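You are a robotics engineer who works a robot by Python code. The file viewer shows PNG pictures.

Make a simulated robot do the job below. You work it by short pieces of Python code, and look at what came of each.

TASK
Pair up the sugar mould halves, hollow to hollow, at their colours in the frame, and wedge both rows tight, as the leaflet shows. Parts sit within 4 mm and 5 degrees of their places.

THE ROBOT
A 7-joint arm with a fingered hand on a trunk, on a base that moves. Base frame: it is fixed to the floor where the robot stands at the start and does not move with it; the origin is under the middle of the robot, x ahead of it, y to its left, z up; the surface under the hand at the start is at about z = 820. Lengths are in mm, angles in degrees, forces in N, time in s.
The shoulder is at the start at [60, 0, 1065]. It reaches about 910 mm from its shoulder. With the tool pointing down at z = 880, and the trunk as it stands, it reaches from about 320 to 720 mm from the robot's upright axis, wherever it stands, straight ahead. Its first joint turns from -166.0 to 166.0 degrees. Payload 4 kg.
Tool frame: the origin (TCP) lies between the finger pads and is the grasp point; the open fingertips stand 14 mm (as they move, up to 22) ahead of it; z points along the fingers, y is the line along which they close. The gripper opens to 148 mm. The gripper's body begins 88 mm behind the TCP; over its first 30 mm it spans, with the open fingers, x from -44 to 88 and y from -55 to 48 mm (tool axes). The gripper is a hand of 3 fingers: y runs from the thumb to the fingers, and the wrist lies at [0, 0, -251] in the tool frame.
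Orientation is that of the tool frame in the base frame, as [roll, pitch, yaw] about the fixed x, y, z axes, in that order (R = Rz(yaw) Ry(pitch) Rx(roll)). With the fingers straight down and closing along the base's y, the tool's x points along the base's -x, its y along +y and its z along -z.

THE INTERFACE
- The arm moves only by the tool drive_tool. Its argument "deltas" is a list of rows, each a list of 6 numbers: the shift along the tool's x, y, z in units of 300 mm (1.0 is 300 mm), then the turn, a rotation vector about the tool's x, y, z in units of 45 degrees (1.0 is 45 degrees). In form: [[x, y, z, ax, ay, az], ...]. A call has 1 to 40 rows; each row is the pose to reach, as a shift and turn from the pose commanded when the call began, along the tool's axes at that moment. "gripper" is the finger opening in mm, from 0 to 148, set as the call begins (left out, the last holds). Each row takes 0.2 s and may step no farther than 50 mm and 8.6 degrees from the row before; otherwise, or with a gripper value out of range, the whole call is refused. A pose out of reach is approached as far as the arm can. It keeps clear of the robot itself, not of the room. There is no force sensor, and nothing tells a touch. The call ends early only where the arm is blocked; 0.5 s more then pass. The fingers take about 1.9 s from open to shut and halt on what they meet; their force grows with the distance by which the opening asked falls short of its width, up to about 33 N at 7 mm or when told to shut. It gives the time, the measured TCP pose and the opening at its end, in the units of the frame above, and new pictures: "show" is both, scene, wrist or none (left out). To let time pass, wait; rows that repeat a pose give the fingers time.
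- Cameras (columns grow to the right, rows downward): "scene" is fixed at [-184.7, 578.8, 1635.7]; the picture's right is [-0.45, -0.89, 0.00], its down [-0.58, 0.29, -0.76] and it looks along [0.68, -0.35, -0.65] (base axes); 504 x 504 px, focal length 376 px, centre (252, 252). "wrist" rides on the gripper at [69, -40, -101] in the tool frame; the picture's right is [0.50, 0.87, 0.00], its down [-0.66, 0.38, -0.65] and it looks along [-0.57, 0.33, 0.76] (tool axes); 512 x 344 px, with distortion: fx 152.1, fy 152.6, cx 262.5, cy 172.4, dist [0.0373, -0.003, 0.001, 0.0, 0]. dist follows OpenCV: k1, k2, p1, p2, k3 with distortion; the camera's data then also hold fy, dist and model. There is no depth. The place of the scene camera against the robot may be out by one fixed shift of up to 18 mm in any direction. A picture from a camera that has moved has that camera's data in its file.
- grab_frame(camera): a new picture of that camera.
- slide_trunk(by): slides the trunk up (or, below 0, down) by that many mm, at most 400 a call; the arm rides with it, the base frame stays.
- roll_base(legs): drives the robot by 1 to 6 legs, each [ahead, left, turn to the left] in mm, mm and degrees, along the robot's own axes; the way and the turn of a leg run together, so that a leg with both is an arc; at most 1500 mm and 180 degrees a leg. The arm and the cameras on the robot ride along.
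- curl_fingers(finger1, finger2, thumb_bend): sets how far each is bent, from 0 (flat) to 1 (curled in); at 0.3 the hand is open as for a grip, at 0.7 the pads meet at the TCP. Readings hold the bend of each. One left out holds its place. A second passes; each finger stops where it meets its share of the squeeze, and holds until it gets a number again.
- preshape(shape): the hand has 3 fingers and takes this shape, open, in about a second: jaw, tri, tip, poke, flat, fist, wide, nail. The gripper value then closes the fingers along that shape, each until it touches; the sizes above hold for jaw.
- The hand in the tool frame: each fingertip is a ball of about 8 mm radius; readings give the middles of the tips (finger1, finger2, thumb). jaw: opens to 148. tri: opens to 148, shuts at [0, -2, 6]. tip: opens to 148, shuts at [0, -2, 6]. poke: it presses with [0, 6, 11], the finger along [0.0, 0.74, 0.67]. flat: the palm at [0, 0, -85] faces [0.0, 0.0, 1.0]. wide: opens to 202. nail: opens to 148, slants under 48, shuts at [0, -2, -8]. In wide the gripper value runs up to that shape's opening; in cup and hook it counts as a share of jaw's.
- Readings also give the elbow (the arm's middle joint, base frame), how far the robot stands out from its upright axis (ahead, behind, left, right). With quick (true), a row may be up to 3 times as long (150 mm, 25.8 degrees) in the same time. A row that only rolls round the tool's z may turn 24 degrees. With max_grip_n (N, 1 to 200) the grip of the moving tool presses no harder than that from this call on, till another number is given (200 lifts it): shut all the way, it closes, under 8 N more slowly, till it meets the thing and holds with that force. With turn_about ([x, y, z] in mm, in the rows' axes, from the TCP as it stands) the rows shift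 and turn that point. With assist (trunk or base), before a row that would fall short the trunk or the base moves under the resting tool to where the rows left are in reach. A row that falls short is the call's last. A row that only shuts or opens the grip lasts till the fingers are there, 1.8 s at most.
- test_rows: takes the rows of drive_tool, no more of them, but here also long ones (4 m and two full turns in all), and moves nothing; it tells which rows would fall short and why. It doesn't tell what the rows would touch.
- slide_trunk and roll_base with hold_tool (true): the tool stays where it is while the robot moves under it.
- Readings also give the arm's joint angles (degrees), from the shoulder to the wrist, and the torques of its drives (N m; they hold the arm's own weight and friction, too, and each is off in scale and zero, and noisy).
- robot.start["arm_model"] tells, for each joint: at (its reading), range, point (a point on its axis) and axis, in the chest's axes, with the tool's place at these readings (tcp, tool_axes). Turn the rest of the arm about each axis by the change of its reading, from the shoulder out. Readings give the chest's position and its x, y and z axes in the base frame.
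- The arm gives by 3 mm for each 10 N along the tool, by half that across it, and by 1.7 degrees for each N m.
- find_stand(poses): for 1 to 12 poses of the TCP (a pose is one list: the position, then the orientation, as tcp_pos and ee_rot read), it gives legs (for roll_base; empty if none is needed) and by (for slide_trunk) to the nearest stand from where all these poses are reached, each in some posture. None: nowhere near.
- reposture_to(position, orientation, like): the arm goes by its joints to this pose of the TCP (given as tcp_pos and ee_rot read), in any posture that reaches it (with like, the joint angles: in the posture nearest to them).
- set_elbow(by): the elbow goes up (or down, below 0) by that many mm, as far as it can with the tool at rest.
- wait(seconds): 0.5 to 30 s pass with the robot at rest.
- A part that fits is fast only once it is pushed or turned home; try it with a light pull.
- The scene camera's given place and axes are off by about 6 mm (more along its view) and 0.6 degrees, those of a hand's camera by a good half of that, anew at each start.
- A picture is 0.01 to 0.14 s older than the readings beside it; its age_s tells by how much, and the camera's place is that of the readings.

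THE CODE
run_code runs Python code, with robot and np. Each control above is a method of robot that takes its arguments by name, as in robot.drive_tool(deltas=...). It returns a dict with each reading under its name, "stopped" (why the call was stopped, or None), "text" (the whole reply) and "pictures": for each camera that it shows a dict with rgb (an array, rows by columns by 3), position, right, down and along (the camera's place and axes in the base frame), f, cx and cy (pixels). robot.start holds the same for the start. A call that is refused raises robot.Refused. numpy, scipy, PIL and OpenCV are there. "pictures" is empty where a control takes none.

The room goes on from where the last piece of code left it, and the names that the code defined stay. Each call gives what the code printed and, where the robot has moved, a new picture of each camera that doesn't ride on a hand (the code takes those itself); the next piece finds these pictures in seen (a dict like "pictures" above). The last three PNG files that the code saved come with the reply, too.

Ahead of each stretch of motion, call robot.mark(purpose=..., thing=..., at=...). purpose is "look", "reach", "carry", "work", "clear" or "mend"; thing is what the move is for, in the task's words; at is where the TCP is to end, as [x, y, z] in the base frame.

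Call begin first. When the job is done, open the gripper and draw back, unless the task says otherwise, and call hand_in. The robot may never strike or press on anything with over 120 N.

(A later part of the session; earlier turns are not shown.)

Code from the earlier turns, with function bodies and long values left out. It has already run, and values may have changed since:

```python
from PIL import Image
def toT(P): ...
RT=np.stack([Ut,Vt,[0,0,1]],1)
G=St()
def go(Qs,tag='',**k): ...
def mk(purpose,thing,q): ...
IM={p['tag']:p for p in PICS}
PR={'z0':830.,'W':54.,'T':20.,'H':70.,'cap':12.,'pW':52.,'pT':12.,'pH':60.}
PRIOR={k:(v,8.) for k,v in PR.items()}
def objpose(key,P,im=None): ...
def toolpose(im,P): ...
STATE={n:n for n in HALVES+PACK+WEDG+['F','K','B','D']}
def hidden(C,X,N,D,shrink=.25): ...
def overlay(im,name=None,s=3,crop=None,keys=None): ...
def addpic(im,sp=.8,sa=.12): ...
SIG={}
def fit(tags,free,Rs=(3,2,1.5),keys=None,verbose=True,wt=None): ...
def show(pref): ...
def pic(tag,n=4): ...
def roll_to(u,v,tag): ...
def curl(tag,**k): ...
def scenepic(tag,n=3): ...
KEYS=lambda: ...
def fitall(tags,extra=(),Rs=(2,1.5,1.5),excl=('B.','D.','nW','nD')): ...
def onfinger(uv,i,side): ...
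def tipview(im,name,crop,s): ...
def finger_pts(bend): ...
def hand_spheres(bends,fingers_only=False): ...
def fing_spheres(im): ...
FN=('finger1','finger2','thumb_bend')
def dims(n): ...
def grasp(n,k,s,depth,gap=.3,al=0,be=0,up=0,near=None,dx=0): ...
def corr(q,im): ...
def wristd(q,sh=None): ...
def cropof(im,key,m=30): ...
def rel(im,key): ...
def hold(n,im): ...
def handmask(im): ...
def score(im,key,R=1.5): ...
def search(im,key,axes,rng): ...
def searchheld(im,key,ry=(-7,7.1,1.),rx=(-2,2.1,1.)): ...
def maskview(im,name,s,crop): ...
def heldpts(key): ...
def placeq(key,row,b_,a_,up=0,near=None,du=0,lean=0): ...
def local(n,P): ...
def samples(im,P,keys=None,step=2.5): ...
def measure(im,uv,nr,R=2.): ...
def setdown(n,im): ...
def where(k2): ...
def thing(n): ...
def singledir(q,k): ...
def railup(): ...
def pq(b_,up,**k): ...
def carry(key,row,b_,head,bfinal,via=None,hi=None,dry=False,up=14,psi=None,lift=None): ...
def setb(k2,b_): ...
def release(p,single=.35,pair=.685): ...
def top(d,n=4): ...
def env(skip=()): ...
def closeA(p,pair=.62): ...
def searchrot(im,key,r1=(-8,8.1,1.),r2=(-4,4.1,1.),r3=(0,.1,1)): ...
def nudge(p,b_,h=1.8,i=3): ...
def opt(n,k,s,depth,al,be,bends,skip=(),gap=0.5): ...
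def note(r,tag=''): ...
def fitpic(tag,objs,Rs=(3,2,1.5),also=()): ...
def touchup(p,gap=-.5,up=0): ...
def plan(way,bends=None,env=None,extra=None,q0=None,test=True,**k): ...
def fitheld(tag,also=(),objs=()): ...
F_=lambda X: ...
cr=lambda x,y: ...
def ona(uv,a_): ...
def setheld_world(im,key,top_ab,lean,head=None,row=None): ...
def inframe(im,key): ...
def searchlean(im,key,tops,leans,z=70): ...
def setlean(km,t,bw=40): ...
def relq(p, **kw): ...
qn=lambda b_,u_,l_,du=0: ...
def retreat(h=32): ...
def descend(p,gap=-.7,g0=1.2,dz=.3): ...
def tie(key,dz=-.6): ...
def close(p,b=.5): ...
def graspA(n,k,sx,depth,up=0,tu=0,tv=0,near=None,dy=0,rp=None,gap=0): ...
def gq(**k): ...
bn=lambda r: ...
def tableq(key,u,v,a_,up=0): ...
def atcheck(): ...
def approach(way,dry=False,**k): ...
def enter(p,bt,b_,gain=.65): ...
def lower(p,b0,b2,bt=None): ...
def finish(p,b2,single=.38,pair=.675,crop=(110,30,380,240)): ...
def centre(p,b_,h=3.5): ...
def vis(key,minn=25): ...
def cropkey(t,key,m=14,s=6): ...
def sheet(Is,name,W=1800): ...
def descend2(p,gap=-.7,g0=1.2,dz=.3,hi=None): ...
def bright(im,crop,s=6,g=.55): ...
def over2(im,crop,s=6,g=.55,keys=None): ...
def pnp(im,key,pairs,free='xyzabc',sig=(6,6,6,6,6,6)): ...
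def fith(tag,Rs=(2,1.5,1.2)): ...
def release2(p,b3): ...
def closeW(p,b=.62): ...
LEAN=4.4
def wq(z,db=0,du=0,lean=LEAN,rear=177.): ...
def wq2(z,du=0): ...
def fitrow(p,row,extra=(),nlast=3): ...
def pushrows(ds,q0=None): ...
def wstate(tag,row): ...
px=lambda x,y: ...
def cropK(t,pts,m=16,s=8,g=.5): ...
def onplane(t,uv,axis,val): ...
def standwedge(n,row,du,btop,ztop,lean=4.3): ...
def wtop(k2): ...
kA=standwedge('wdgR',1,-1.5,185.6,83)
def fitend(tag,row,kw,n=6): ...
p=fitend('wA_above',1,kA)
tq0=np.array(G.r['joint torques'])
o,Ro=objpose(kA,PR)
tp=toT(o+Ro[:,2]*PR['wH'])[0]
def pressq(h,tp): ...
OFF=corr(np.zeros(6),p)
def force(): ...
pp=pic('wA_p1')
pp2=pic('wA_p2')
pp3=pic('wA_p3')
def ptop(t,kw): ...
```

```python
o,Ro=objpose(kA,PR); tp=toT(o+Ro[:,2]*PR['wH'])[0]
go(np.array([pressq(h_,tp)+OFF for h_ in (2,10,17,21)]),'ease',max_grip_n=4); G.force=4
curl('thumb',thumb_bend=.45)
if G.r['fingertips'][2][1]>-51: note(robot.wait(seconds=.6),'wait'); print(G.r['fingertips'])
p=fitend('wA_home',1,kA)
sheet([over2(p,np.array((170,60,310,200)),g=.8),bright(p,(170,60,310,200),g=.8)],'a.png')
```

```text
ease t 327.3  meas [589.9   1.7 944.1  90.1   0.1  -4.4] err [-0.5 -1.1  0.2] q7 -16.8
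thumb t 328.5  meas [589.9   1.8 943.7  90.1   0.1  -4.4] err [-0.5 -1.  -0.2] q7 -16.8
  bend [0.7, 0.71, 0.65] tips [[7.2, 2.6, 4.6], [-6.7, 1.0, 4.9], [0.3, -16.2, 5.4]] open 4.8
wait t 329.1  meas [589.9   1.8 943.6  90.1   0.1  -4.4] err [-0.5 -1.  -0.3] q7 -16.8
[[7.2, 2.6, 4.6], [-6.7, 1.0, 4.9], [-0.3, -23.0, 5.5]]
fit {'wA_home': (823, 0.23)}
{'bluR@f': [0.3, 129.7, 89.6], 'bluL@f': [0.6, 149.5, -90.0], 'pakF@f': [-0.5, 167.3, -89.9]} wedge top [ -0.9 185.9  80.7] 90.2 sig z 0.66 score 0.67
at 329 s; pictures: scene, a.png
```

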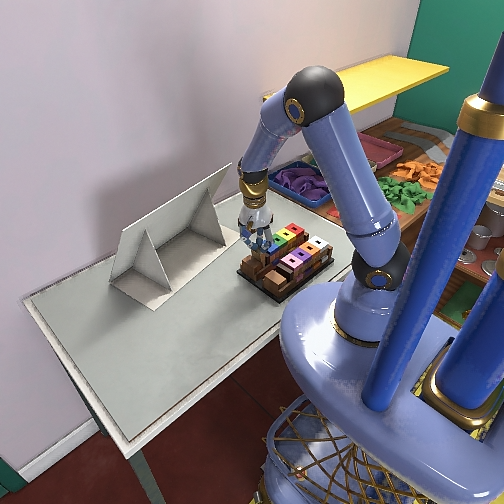

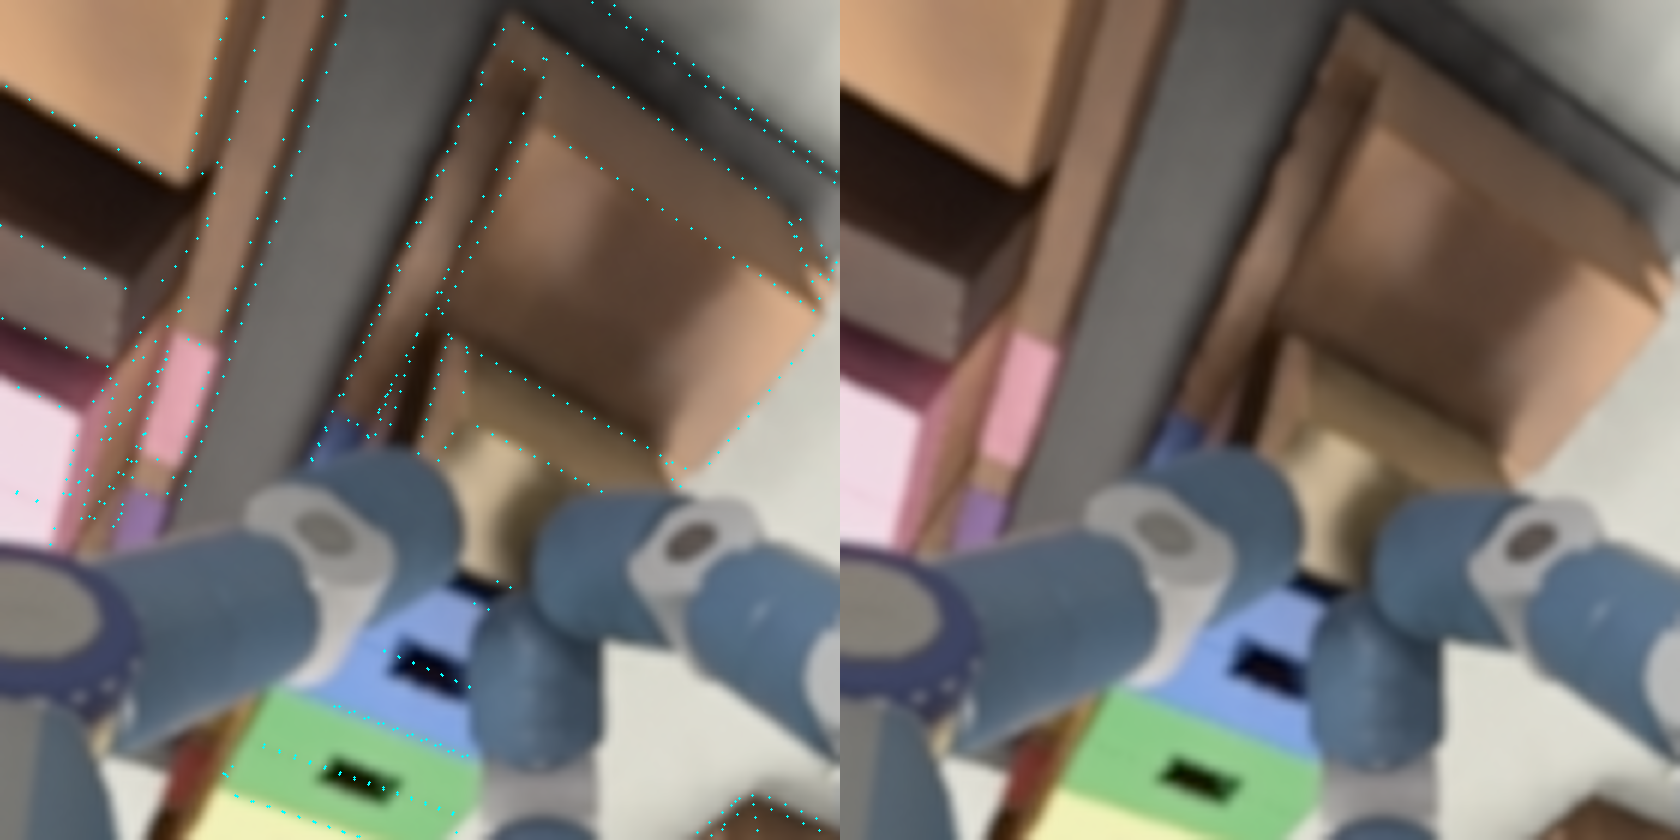

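```python
OFF=corr(np.zeros(6),p); OFF[3:]=0; print(OFF)
qs=np.array([tp[0]+27.5,tp[1]+1.5,tp[2]+20,90,0,-4.3])+OFF
go(np.array([G.q+(qs-G.q)*t_ for t_ in (.25,.6,.85,1)]),'shift',max_grip_n=11); print(G.r['fingertips'],G.r['bend'])
```

```text
[-0.8  0.5 -0.4  0.   0.   0. ]
shift t 330.4  meas [614.6   3.6 944.1  90.1   0.1  -4.4] err [-1.5  0.5  0.8] q7 -16.9
[[7.2, 2.6, 4.6], [-6.7, 1.0, 4.9], [0.3, -52.5, 5.9]] [0.7, 0.71, 0.45]
at 330 s; pictures: scene
```

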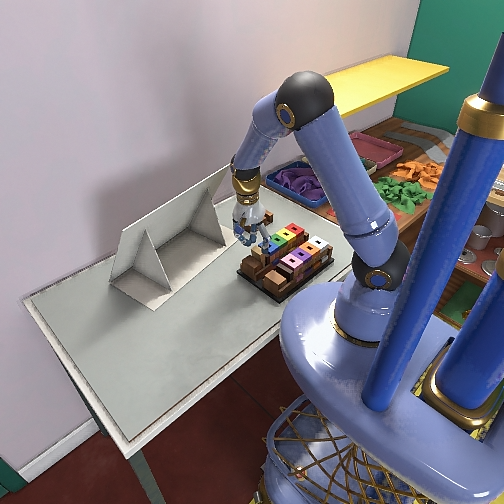

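```python
curl('thumb',**dict(zip(FN,(.685,.685,.42))))
p=pic('wA_side'); ptop('wA_side',kA); r=rel(p,kA); print(r.round(1).tolist())
def sideq(kw,p,depth,gap):
    r=rel(p,kw); pr=r[:2].mean(0); o,Ro=objpose(kw,PR)
    d=RT.T@Ro@np.array([-pr[0],-(PR['wW']/2+8+gap)-pr[1],-depth-pr[2]]); return G.q+np.r_[d,0,0,0]
qd=sideq(kA,p,6.5,.3); qm=sideq(kA,p,-4,1); print(G.q,qd)
if r[2,1]-r[:2,1].mean()>60:
    go(np.array([(G.q+qm)/2,qm,(qm+qd)/2,qd]),'down',max_grip_n=4); p=pic('wA_at'); ptop('wA_at',kA); print(rel(p,kA).round(1).tolist())
Image.fromarray(over2(p,np.array((150,50,330,220)),g=.9)).save('a.png')
```

```text
thumb t 331.2  meas [614.5   3.7 944.   90.1   0.1  -4.4] err [-1.5  0.6  0.7] q7 -16.9
  bend [0.68, 0.68, 0.43] tips [[11.1, 5.9, 6.3], [-9.9, 5.7, 6.1], [0.0, -59.0, 5.9]] open 50.6
wA_side [615.6   3.9 943.3] [ -0.9 185.8  80.1] 0.46
[[12.4, -32.4, 13.5], [-8.6, -32.1, 13.8], [1.4, 32.6, 13.9]]
[616.    3.1 943.3  90.    0.   -4.3] [611.9  -0.3 923.4  90.    0.   -4.3]
down t 332.5  meas [610.1   0.2 924.8  90.1   0.1  -4.5] err [-1.8  0.4  1.4] q7 -18.6
wA_at [612.2   0.6 923.9] [ -0.8 185.7  80.4] 0.38
[[10.7, -28.9, -6.4], [-10.3, -28.6, -6.1], [-0.6, 37.4, -6.3]]
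at 332 s; pictures: scene, a.png
```

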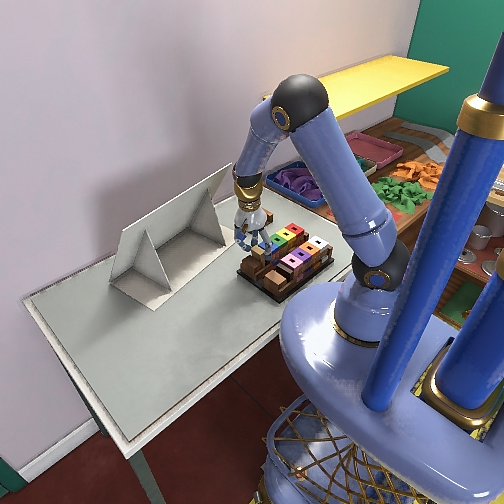

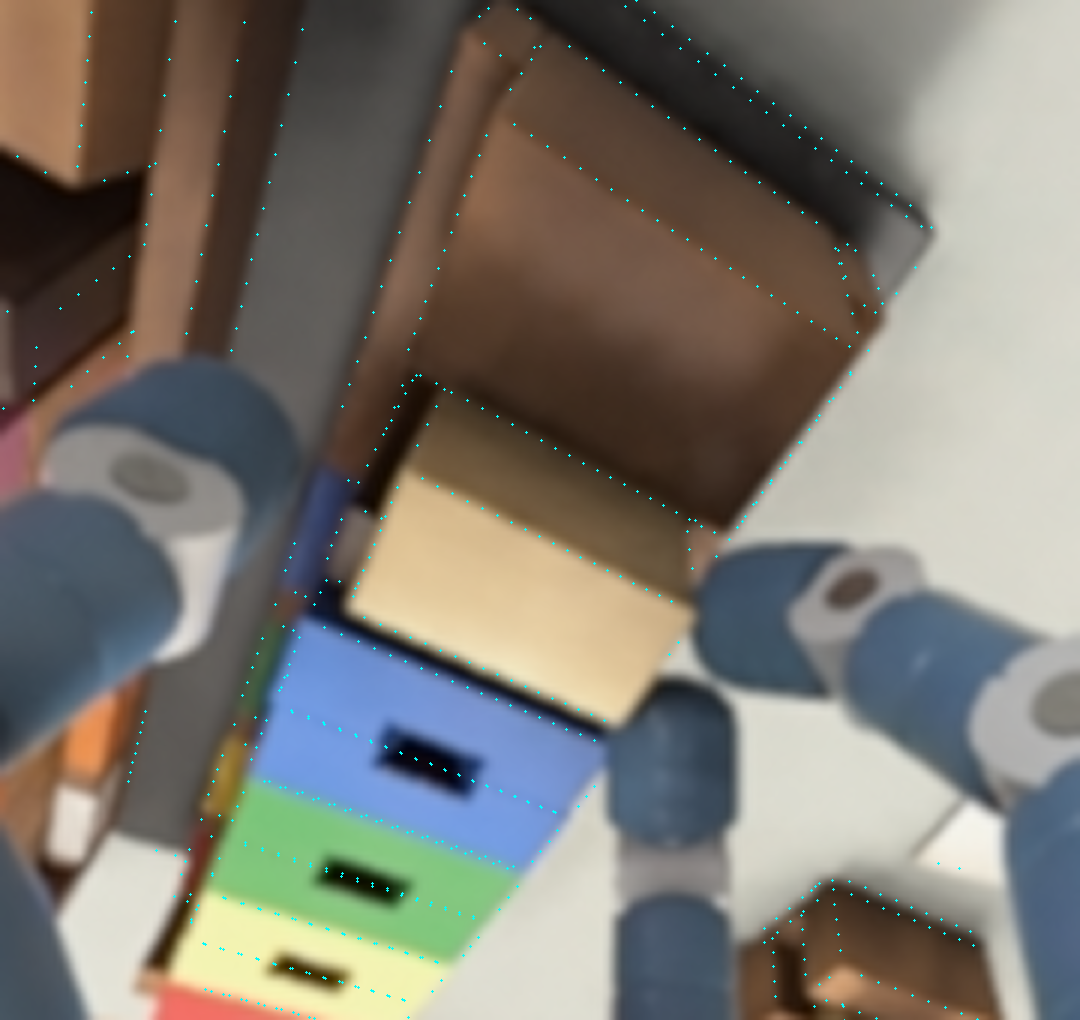

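```python
def pull(kw,tag):
    curl('close',**dict(zip(FN,(.71,.71,.62))))
    y=G.r['fingertips'][2][1]; note(robot.wait(seconds=.7),'wait'); print(G.r['fingertips'],G.r['opening'])
    pa=pic(tag+'_grip'); ptop(tag+'_grip',kw); print(rel(pa,kw).round(1).tolist())
    go(pushrows([-1.5,-3,-4.5]),'pull'); pb=pic(tag+'_pull'); ptop(tag+'_pull',kw); print(rel(pb,kw).round(1).tolist(),G.r['opening'])
    sheet([over2(pa,np.array((170,60,310,200)),g=.8),over2(pb,np.array((170,60,310,200)),g=.8)],'a.png'); return pb
p=pull(kA,'wA')
```

```text
close t 333.7  meas [609.8   0.1 925.2  90.1   0.1  -4.4] err [-2.1  0.4  1.8] q7 -18.6
  bend [0.69, 0.7, 0.5] tips [[7.8, 5.5, 5.6], [-7.1, 5.1, 5.6], [0.6, -48.2, 6.9]] open 38.3
wait t 334.4  meas [610.    0.2 925.2  90.1   0.   -4.4] err [-1.9  0.5  1.8] q7 -18.6
[[6.9, 4.4, 5.1], [-7.3, 3.7, 5.4], [0.6, -48.2, 6.9]] 37.9
wA_grip [612.2   0.5 924.2] [ -0.9 185.6  80.8] 0.39
[[6.5, -27.4, -5.4], [-7.7, -26.7, -5.6], [0.3, 25.2, -7.1]]
pull t 335.1  meas [610.5   0.8 928.2  90.1   0.2  -4.4] err [-1.4  0.6  0.3] q7 -18.3
wA_pull [612.3   0.8 927.5] [ -1.  185.6  80.9] 0.4
[[6.5, -27.6, -2.1], [-7.7, -26.8, -2.4], [0.4, 25.0, -4.0]] 38.3
at 335 s; pictures: scene, a.png
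```

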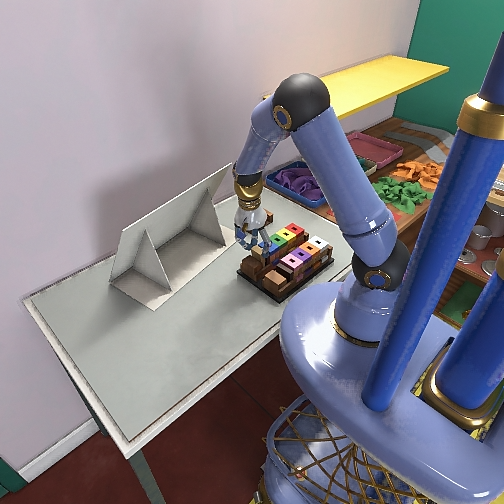

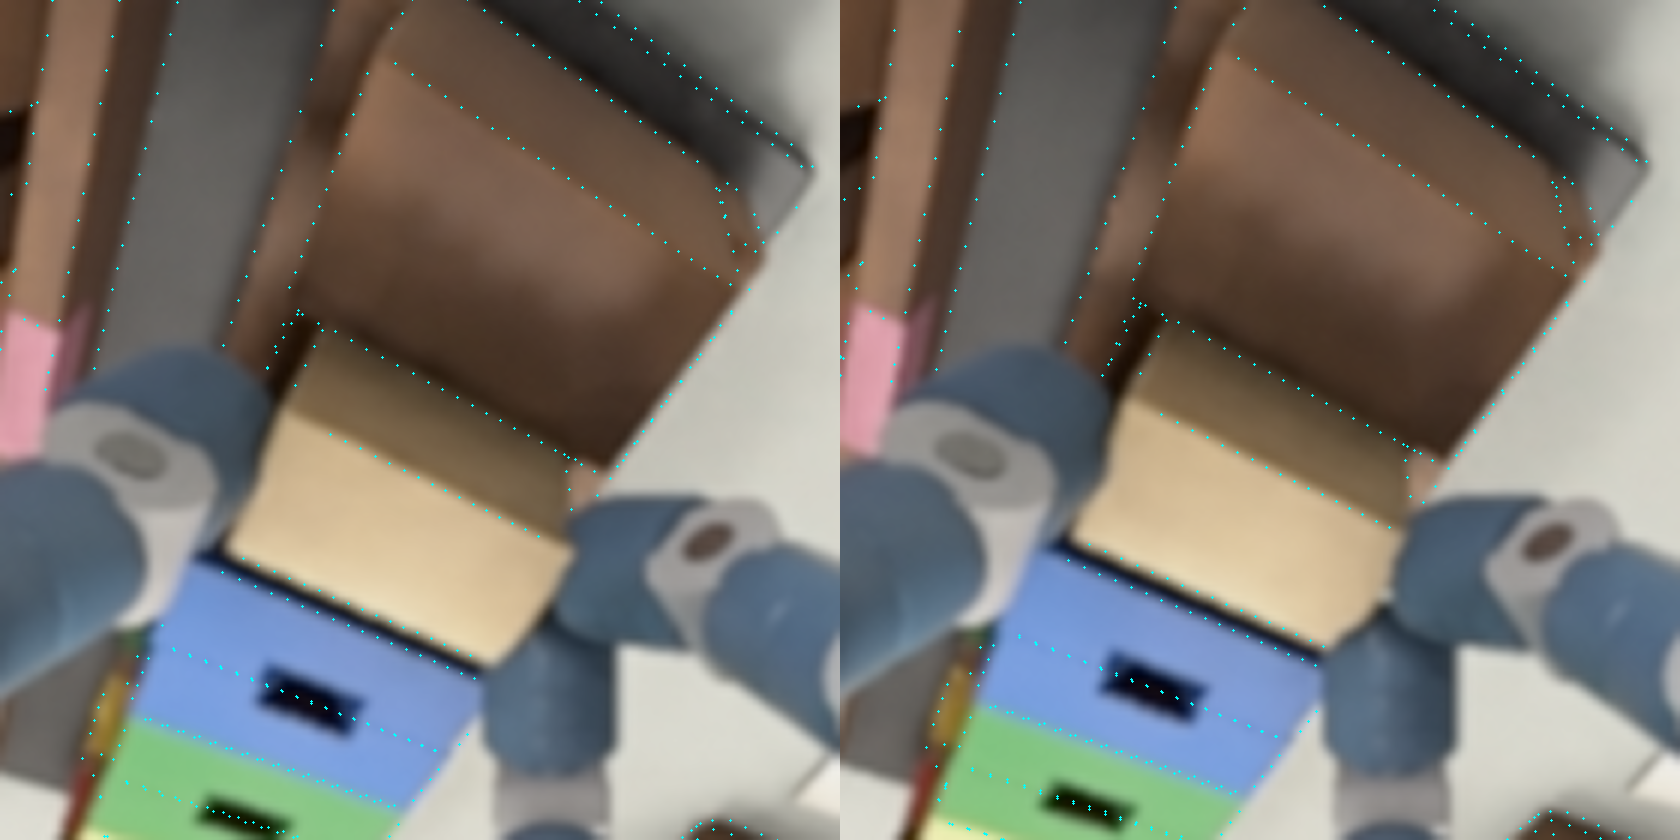

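```python
mk('clear','wedge',G.q+[2,0,35,0,0,0]); curl('open',**dict(zip(FN,(.685,.685,.40))))
G.force=15; G.job=dict(n='wdgL',k=2,s=1,depth=9,al=-2,be=9,dx=0,near=90); REF=['wdgR_pre','wdgR_at','yelR_down','whiL_down']
qpre=gq(gap=3,up=28); print(qpre,wristd(qpre),wristd(gq()))
q0=G.q.copy()
way=[(q0+[2,0,2,0,0,0],2),(q0+[3,1,32,0,0,0],18),(np.array([715,-150,960,90,2,8.]),50),(qpre+[-15,-1,10,0,0,0],12),(qpre,0)]
Qs=approach(way,v0=6,dry=True); print(Qs.round())
```

```text
open t 336.4  meas [610.7   1.5 929.3  90.1   0.1  -4.4] err [-1.1  1.3  1.4] q7 -18.2
  bend [0.68, 0.68, 0.41] tips [[10.0, 5.8, 5.8], [-10.0, 5.6, 5.3], [0.0, -64.8, 6.1]] open 56.5
[ 800.4 -145.3  942.3   89.4    2.1    9. ] 620.6 616.2
10 rows; clear {'wdgR': 1.9, 'bluL': 11.3, 'wdgL': 13.6, 'pakF': 14.8, 'F14': 23.1} board 28 wall 141
[[ 614.    0.  935.   90.    0.   -4.]
 [ 615.    1.  947.   90.    0.   -4.]
 [ 623.  -11.  960.   90.    0.   -3.]
 [ 643.  -41.  960.   90.    1.   -1.]
 [ 667.  -78.  960.   90.    1.    2.]
 [ 691. -114.  960.   90.    2.    5.]
 [ 724. -143.  959.   90.    2.    8.]
 [ 763. -147.  955.   90.    2.    9.]
 [ 788. -146.  950.   89.    2.    9.]
 [ 800. -145.  942.   89.    2.    9.]]
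at 336 s; pictures: scene
```

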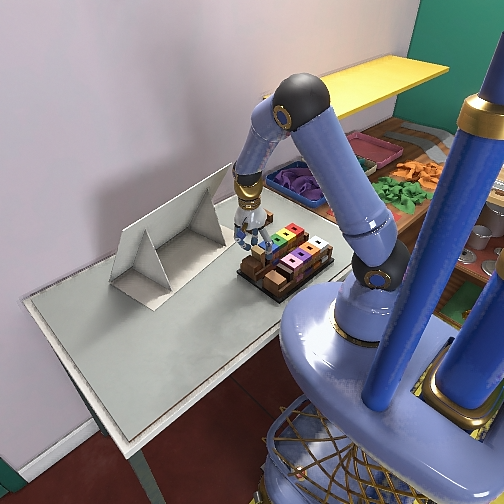

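```python
p=approach(way,v0=6); overlay(p,'a.png',3); print(toT(G.r['elbow'])[0])
```

```text
10 rows; clear {'wdgR': 1.9, 'bluL': 11.3, 'wdgL': 13.6, 'pakF': 14.8, 'F14': 23.1} board 28 wall 141
wdgL pre t 338.8  meas [ 797.  -146.6  943.3   89.3    1.7    8.8] err [-3.4 -1.3  1. ] q7 -33.3
  wdgL_pre [ 0.1  0.7 -0.8] {'wdgL': ([773.9, -144.2, 89.7], 0.49)}
[[9.0, -29.5, 20.9], [-10.8, -29.2, 18.4], [-0.0, 40.1, 17.5]]
[ 512.6  -38.4 1274. ]
at 339 s; pictures: scene, a.png
```

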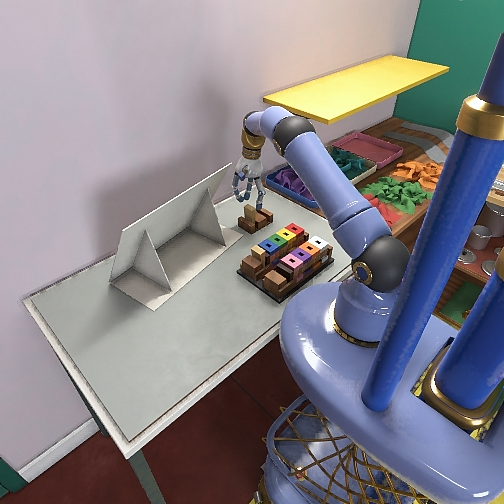

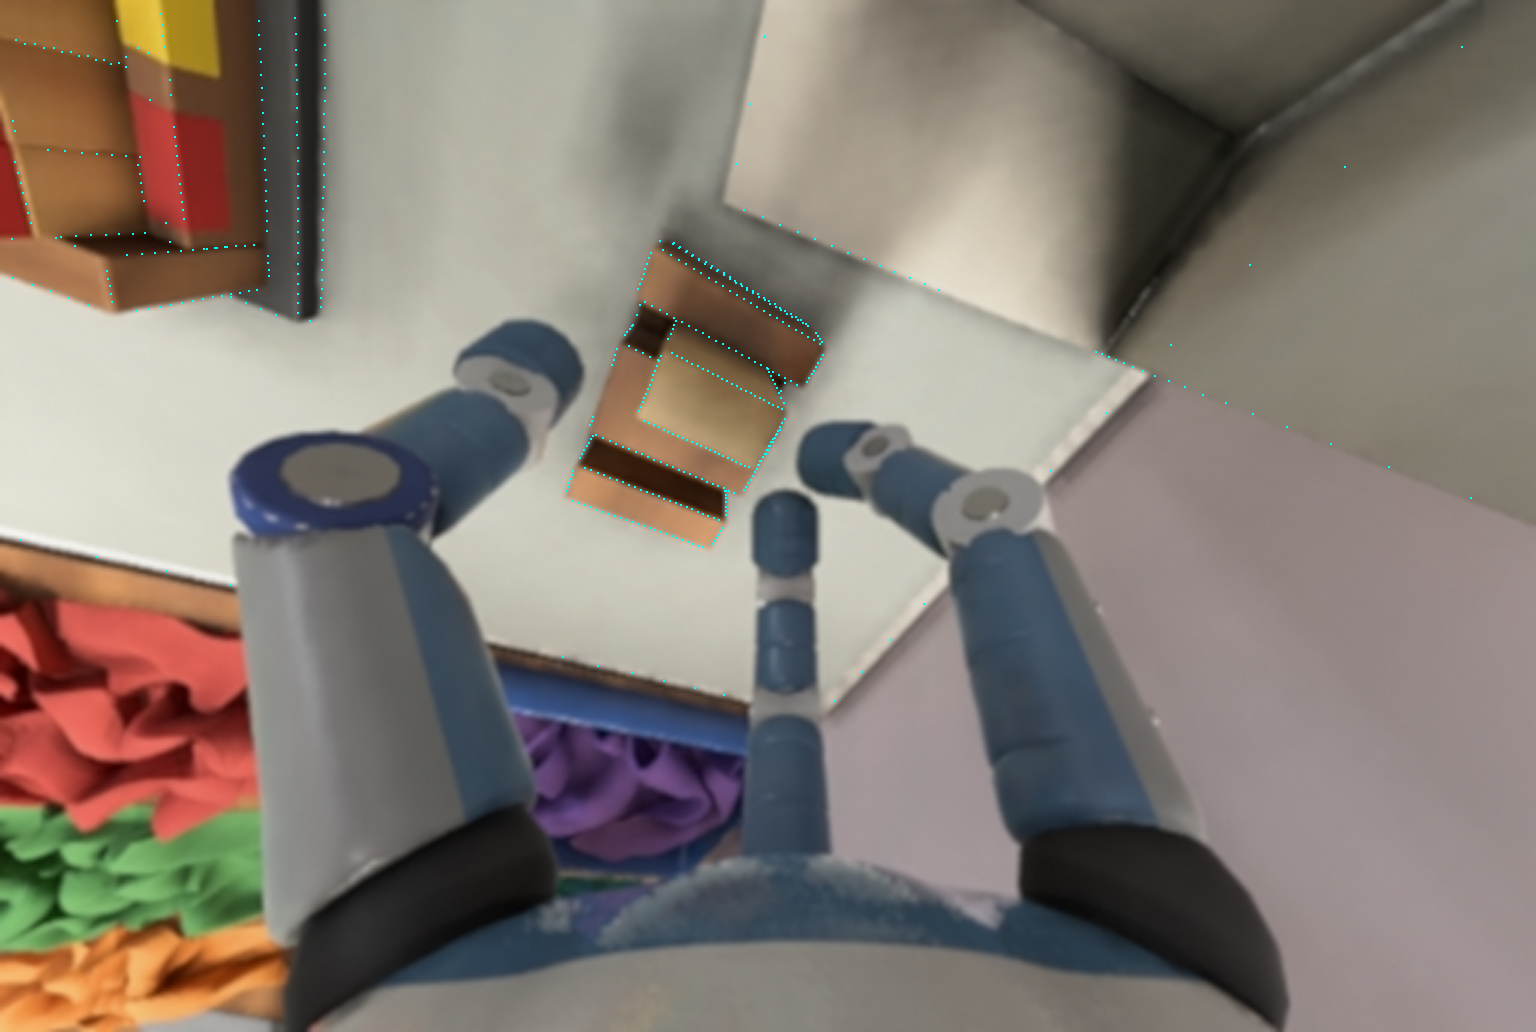

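```python
qd=sideq('wdgL',p,10,1.0); qd[1]-=.3; qm=sideq('wdgL',p,-3,1.4); print(G.q,qd)
go(np.array([(G.q+qm)/2,qm,(qm+qd)/2,qd]),'down'); p=pic('wdgL_at'); fitpic('wdgL_at',['wdgL'],also=['wdgL_pre']+REF); r=rel(p,'wdgL'); print(r.round(1).tolist())
if abs(r[:2,0].mean())<2.2 and r[:2,2].mean()<-6.5 and abs(r[:2,1].mean())<31.5: p,key=closeW(p)
Image.fromarray(over2(p,np.array((150,50,330,220)),g=.9)).save('a.png')
```

```text
[ 800.4 -145.3  942.3   89.4    2.1    9. ] [ 799.8 -144.7  912.7   89.4    2.1    9. ]
down t 339.9  meas [ 796.9 -145.5  913.7   89.3    1.9    8.7] err [-2.8 -0.7  1. ] q7 -33.9
  wdgL_at [1.9 1.4 0. ] {'wdgL': ([773.9, -144.2, 89.7], 0.22)}
[[10.3, -31.3, -7.9], [-9.5, -31.0, -10.4], [1.5, 38.3, -11.5]]
close t 341.0  meas [ 797.6 -146.3  915.    89.3    1.9    8.7] err [-2.2 -1.6  2.3] q7 -33.9
  bend [0.68, 0.68, 0.53] tips [[7.3, 7.3, 7.9], [-7.7, 6.7, 7.8], [0.1, -44.2, 8.0]] open 36.3
search 0.24 (np.float64(-4.0), np.float64(1.0))
  wdgL_held [ 1.3  1.8 -0.5] {'wdgL@h': ([1.5, -21.0, -4.4, 0.1, 0.9, -1.2], 0.36)}
[[  6.5 -28.9 -10.5]
 [ -8.3 -27.9 -12.5]
 [  1.1  22.7 -13.2]]
bottom [ 778.3 -142.6  838.4] lean [-0.1 -0.9]
at 341 s; pictures: scene, a.png
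```

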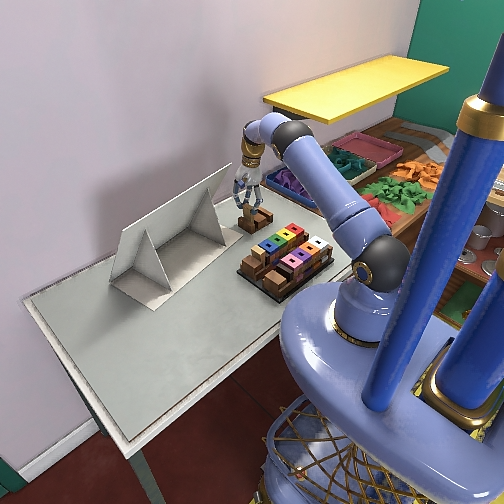

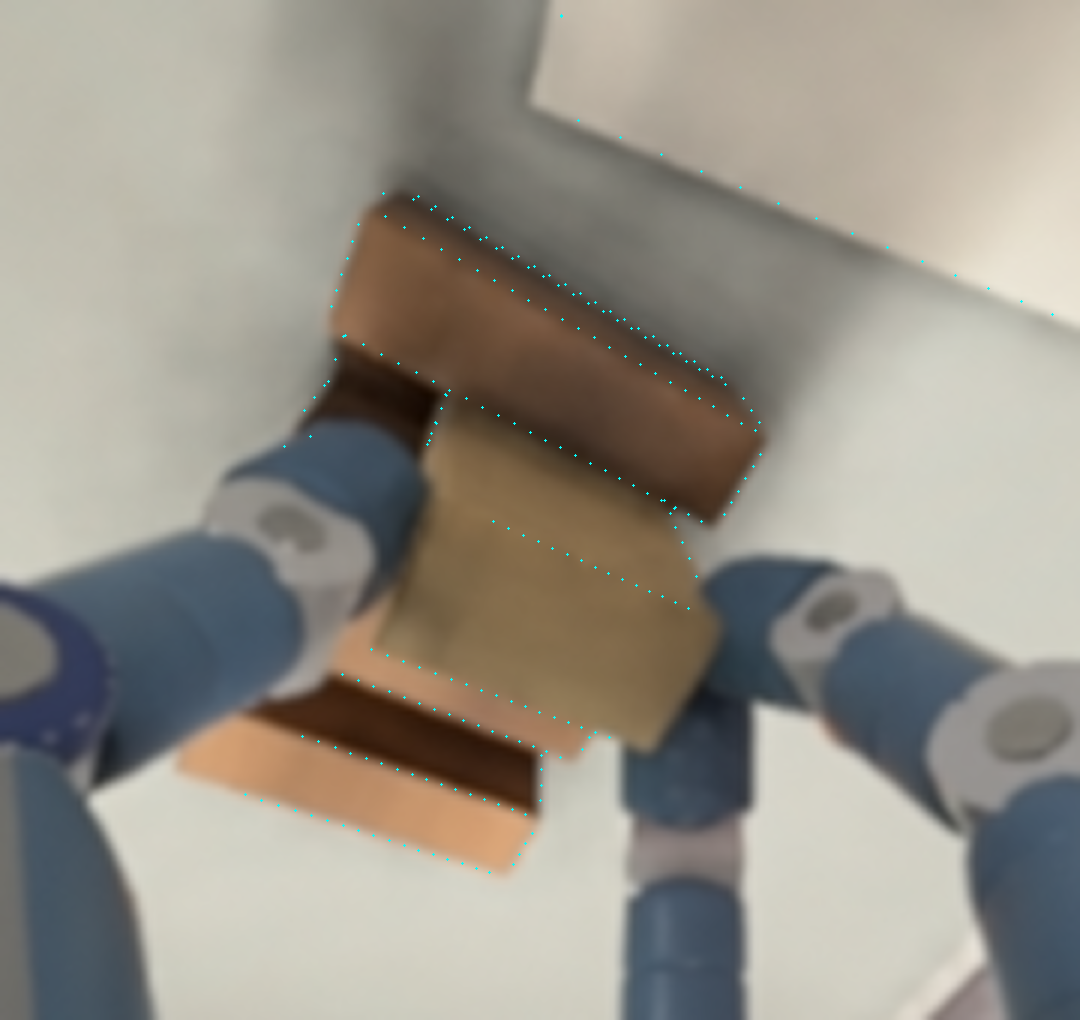

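```python
G.key,G.row,G.head=key,-1,90
off=np.array([.5,-1.,-.5,0,0,0]); qp=wq(73,rear=178.); q0=G.q.copy(); print(qp)
way=[(q0+[0,0,52,0,0,0],16),(np.array([715,-150,1008,90,2,8.]),50),(qp+off+[12,-14,22,0,0,0],20),(qp+off,0)]
Qs=plan(way,env=env(),extra=heldpts(key),v0=8); print(Qs.round(),top(G.worst,10))
if min(v for k,v in G.worst.items() if k[0]!='K' and k!='table')>8 and G.worst['board']>18:
    mk('carry','wedge',wq(0)); go(Qs,'wdgL carry'); p,bt=fith('wdgL_over',Rs=(3,2.5,1.5,1.2)); print(G.r['fingertips'])
    sheet([over2(p,np.array((170,60,310,200)),g=.8),bright(p,(170,60,310,200),g=.8)],'a.png')
```

```text
[517.3   6.2 992.5  88.5   1.9   3.4]
12 rows; clear {'K2': 0.2, 'K1': 2.6, 'K3': 3.8, 'table': 9.4, 'pakN': 13.1} board 24 wall 142
[[ 800. -145.  923.   89.    2.    9.]
 [ 800. -145.  940.   89.    2.    9.]
 [ 793. -145.  966.   89.    2.    9.]
 [ 756. -147.  987.   90.    2.    8.]
 [ 716. -142. 1003.   90.    2.    8.]
 [ 678. -122. 1009.   90.    2.    7.]
 [ 643.  -95. 1010.   89.    2.    6.]
 [ 608.  -69. 1011.   89.    2.    5.]
 [ 573.  -42. 1013.   89.    2.    4.]
 [ 541.  -18. 1013.   89.    2.    4.]
 [ 524.   -2. 1003.   89.    2.    3.]
 [ 518.    5.  992.   89.    2.    3.]] {'K2': 0.2, 'K1': 2.6, 'K3': 3.8, 'table': 9.4, 'pakN': 13.1, 'pnkL': 18.1, 'grnF': 20.0, 'yelL': 20.1, 'grnN': 21.0, 'bluR': 21.6}
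wdgL carry t 343.8  meas [516.6   6.6 992.8  88.4   1.8   3.4] err [-1.1  1.4  0.8] q7 -15.5
  wdgL_over [ 0.9  0.  -1.5] {'wdgL@h': ([1.0, -20.5, -4.2, 0.4, -1.4, -2.4], 0.59)}
[0.68, 0.68, 0.53] 36.0
wdgL@h bottom [  0.4 183.3  72. ] top [  0.8 192.7 151.4] heading 91.1 lean 6.8
[[7.3, 7.3, 7.9], [-7.3, 7.0, 6.6], [0.1, -44.2, 8.0]]
at 344 s; pictures: scene, a.png
```

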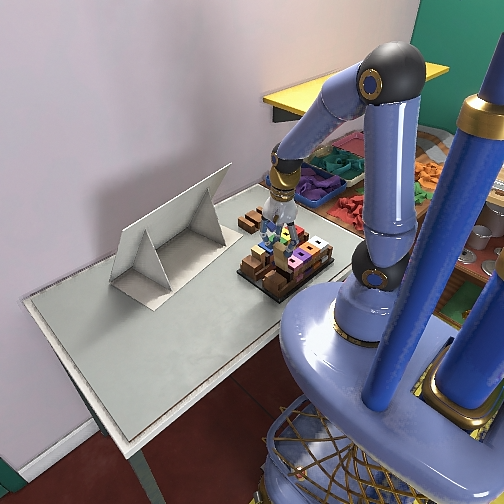

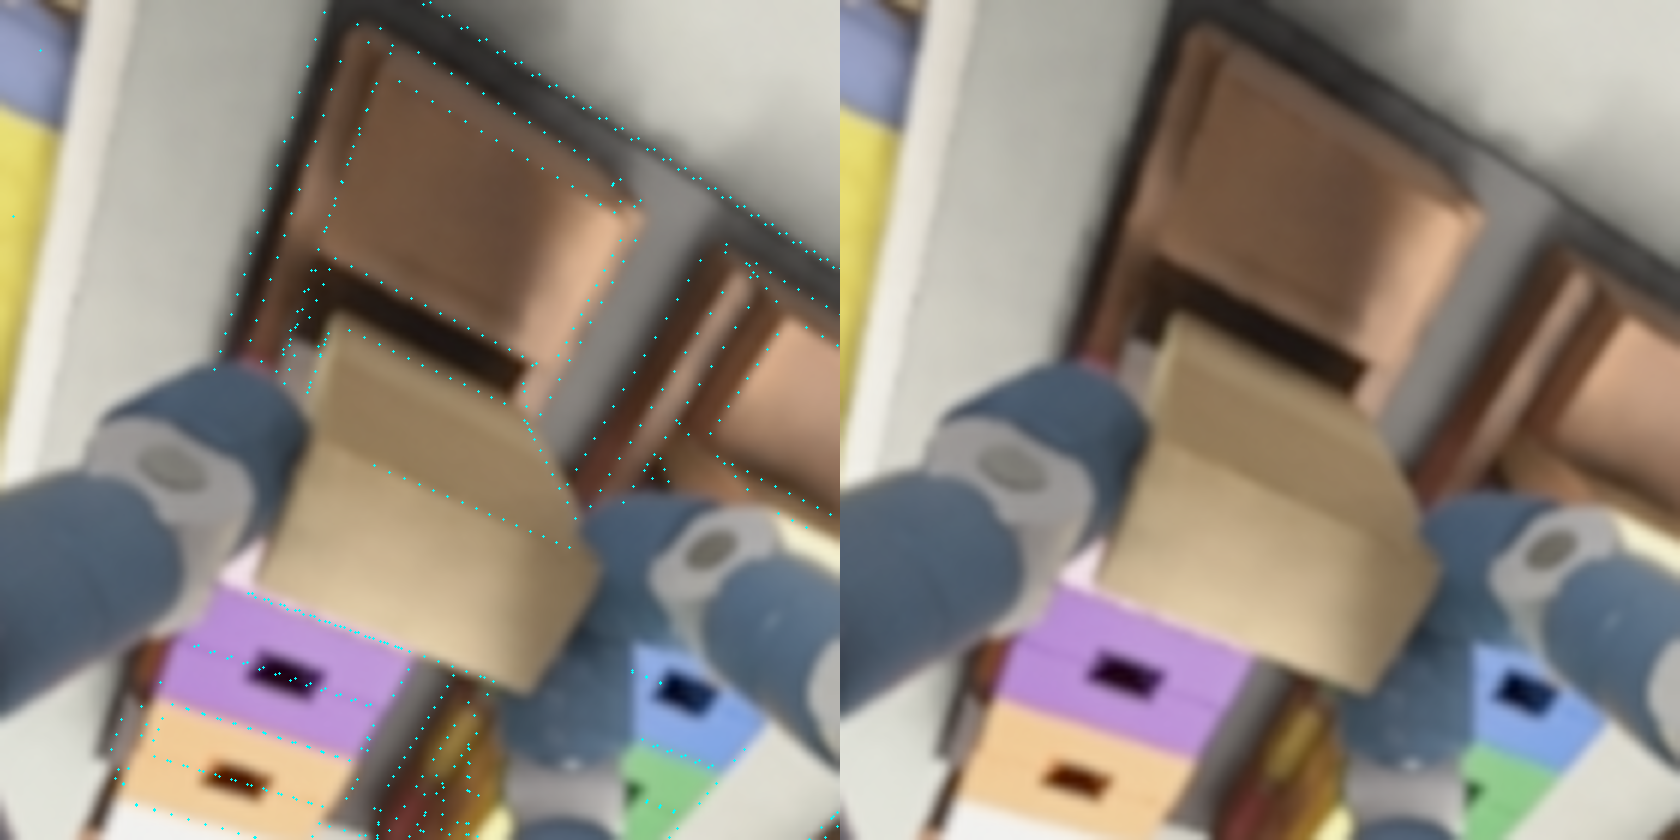

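```python
T1,T0,W2,H_=PR['wT1']/2,PR['wT0']/2,PR['wW']/2,PR['wH']
pnp(p,key,[((T0,W2,0),px(335,313)),((T0,-W2,0),px(517,405)),((T1,-W2,H_),px(600,565)),((-T1,-W2,H_),px(530,693)),((-T1,W2,H_),px(255,585)),((T1,W2,H_),px(318,435))],sig=(4,4,.7,4,4,4)); inframe(p,key)
fitpic(p['tag'],[key],Rs=(1.2,1.0)); inframe(p,key); print(rel(p,key))
Image.fromarray(over2(p,np.array((195,85,295,185)),s=11,g=.8)).save('a.png')
print(where(STATE['pakN']))
```

```text
pnp [  0.9 -18.7  -3.2   1.7  -0.7   0.1] [-0.2 -0.2  0.3  0.3  1.1  0.  -0.4 -0.3 -0.6  0.6 -0.1 -0.2]
wdgL@h bottom [ -0.1 184.2  70.9] top [  2.7 192.7 150.4] heading 88.8 lean 6.1
  wdgL_over [ 0.9  0.  -1.4] {'wdgL@h': ([0.5, -17.7, -3.3, 2.1, -0.9, -0.8], 0.6)}
wdgL@h bottom [  0.4 183.4  71.2] top [  3.6 192.2 150.6] heading 89.8 lean 6.3
[[  7.9 -25.9  -8.2]
 [ -6.7 -25.2  -9.4]
 [  2.3  25.6 -12.9]]
[  2.1 171.  -89. ]
at 344 s; pictures: a.png
```

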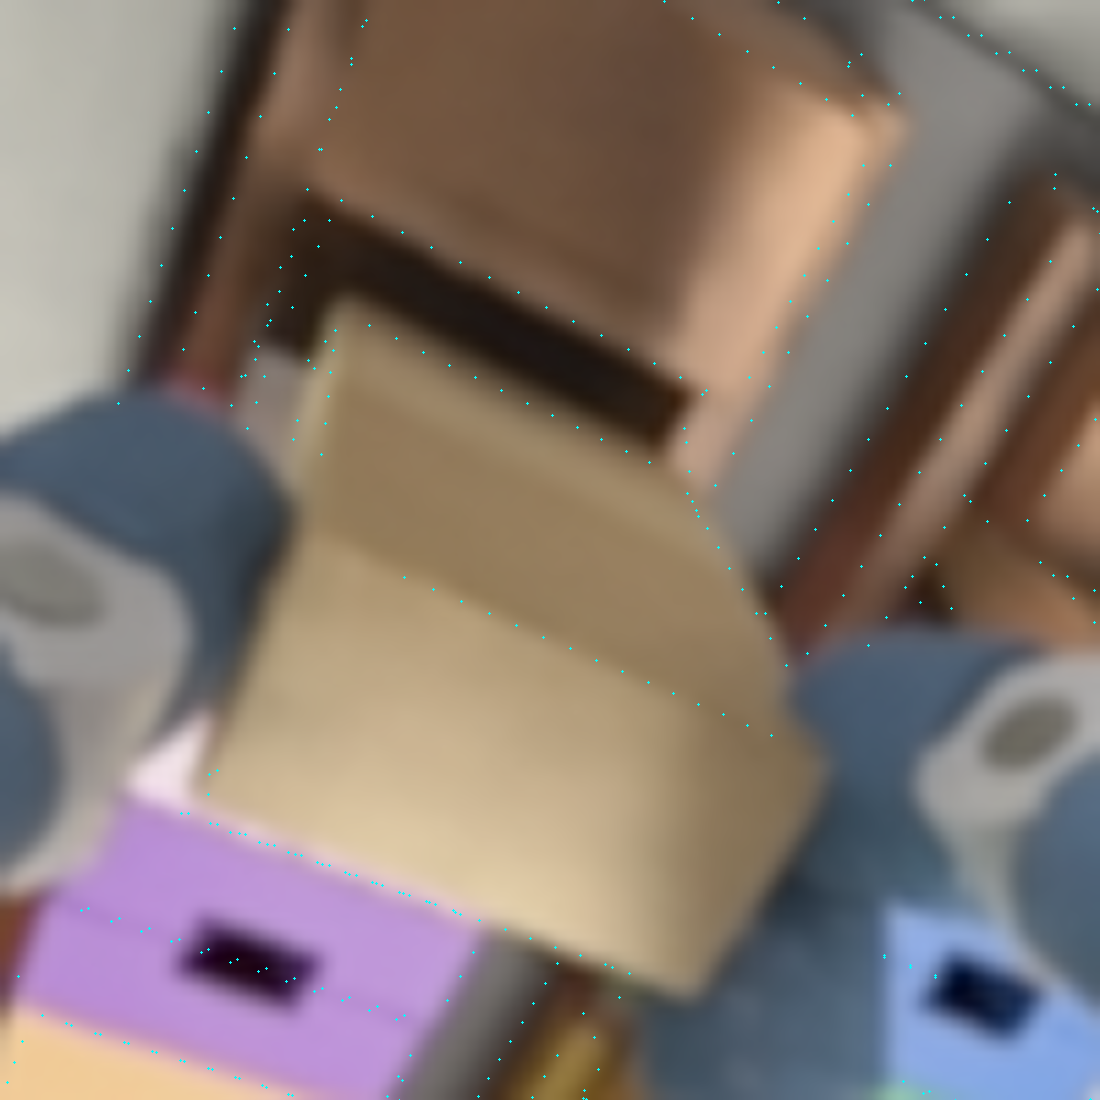

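```python
for c,v_ in zip('xyzabc',[0.8,-19,-3.4,1.3,-.9,-.5]): PR[key+'.'+c]=v_; PRIOR[key+'.'+c]=(v_,.4)
inframe(p,key)
wb=lambda z_,b_,du=0: pq(b_,z_,near=90,du=du,lean=LEAN)
Qs=np.array([corr(wb(68,185.5),p),corr(wb(64.5,186.2),p)]); print(G.q,Qs)
go(Qs,'wdgL centre'); p,bt=fith('wdgL_over2',Rs=(1.2,1.0))
fit(['wdgL_over2','wdgL_over'],[STATE['pakN']+'.'+c for c in 'uva'],Rs=(2,1.5,1.2),keys={STATE['pakN']}); print(where(STATE['pakN']))
Image.fromarray(over2(p,np.array((195,85,295,185)),s=11,g=.8)).save('a.png')
```

```text
wdgL@h bottom [  0.2 183.8  71.2] top [  2.3 192.5 150.7] heading 89.3 lean 6.2
[517.8   5.2 992.   88.5   1.9   3.4] [[515.6   4.6 989.5  89.4   3.3   5.3]
 [515.6   5.3 986.   89.4   3.3   5.3]]
wdgL centre t 344.6  meas [514.5   5.4 984.5  89.4   3.    5.1] err [-1.1  0.1 -1.5] q7 -21.4
  wdgL_over2 [ 0.6 -0.1  0. ] {'wdgL@h': ([0.8, -18.9, -3.3, 1.2, -1.0, -0.5], 0.41)}
[0.68, 0.68, 0.53] 36.0
wdgL@h bottom [ -0.2 184.2  63.7] top [ -0.2 190.9 143.4] heading 90.1 lean 4.8
fit {'wdgL_over2': (15, 0.2), 'wdgL_over': (9, 0.33)}
[  0.6 170.2 -89.4]
at 345 s; pictures: scene, a.png
```

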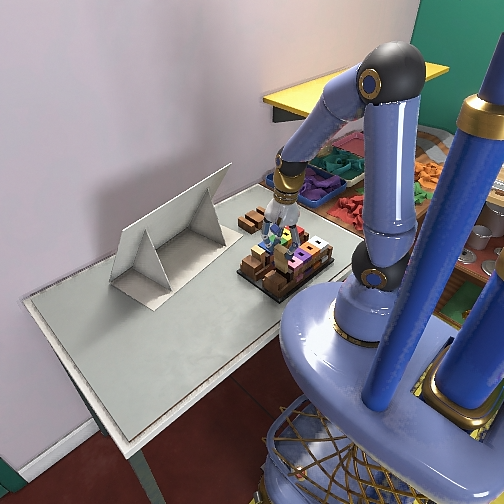

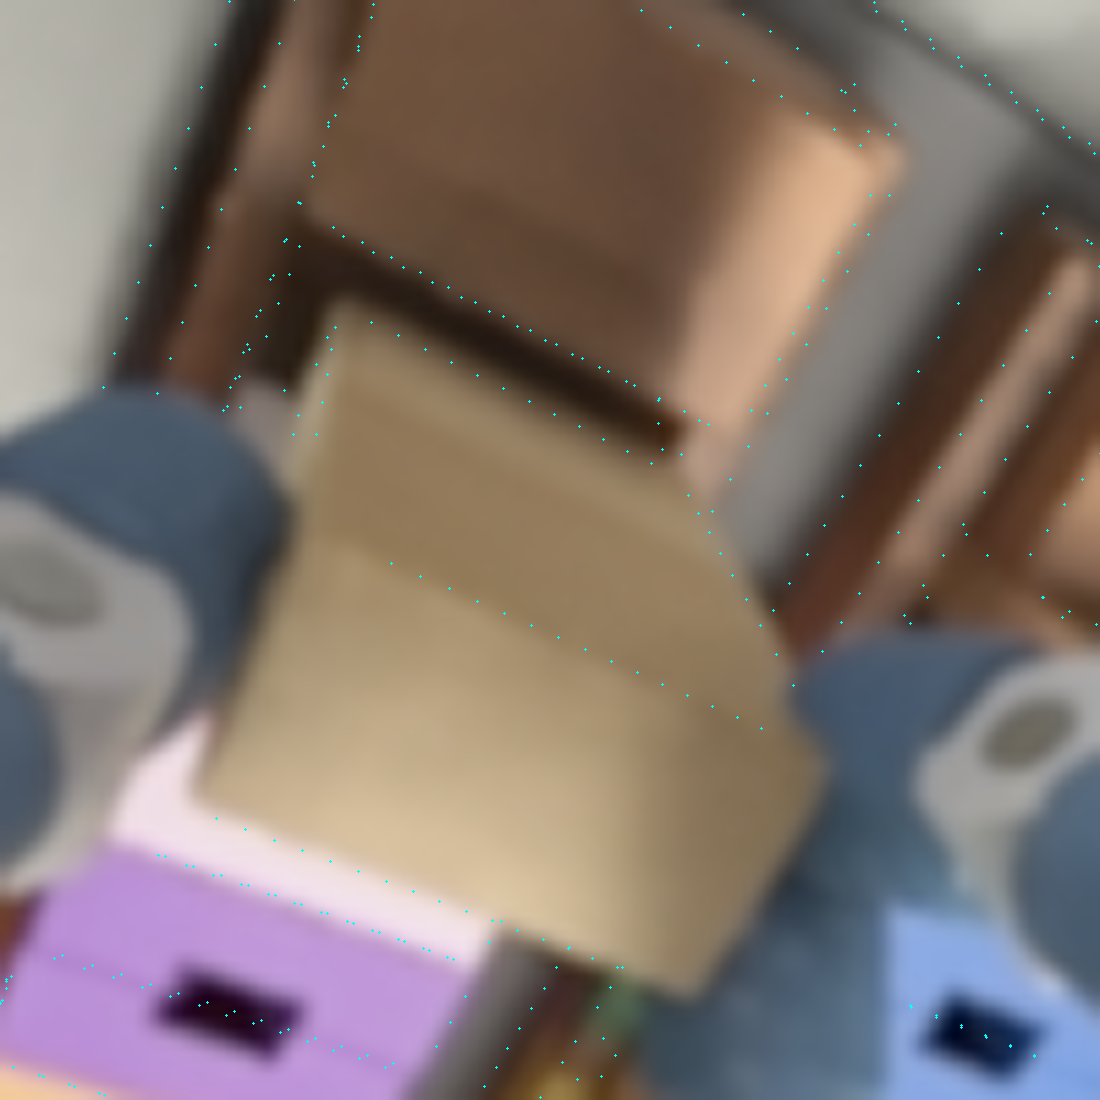

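```python
Qs=np.array([corr(wb(z_,b_,du=-.1),p) for z_,b_ in ((61,184.9),(57,184.9),(51,184.5),(44,184.0),(38,183.5))])
go(Qs,'wdgL enter'); p,bt=fith('wdgL_in',Rs=(1.2,1.0)); print(G.r['fingertips'])
sheet([over2(p,np.array((170,60,310,200)),g=.8),bright(p,(170,60,310,200),g=.8)],'a.png')
```

```text
wdgL enter t 345.9  meas [512.3   4.1 960.   89.4   3.4   5.4] err [-3.3  0.1 -0.4] q7 -28.1
  wdgL_in [ 2.4 -0.4 -0.2] {'wdgL@h': ([0.9, -18.8, -3.4, 1.2, -0.8, -0.5], 0.37)}
[0.68, 0.68, 0.53] 36.0
wdgL@h bottom [ -0.2 183.1  38.8] top [ -0.7 188.9 118.5] heading 90.1 lean 4.2
[[7.3, 7.3, 7.9], [-7.3, 7.0, 6.6], [0.1, -44.2, 8.0]]
at 346 s; pictures: scene, a.png
```

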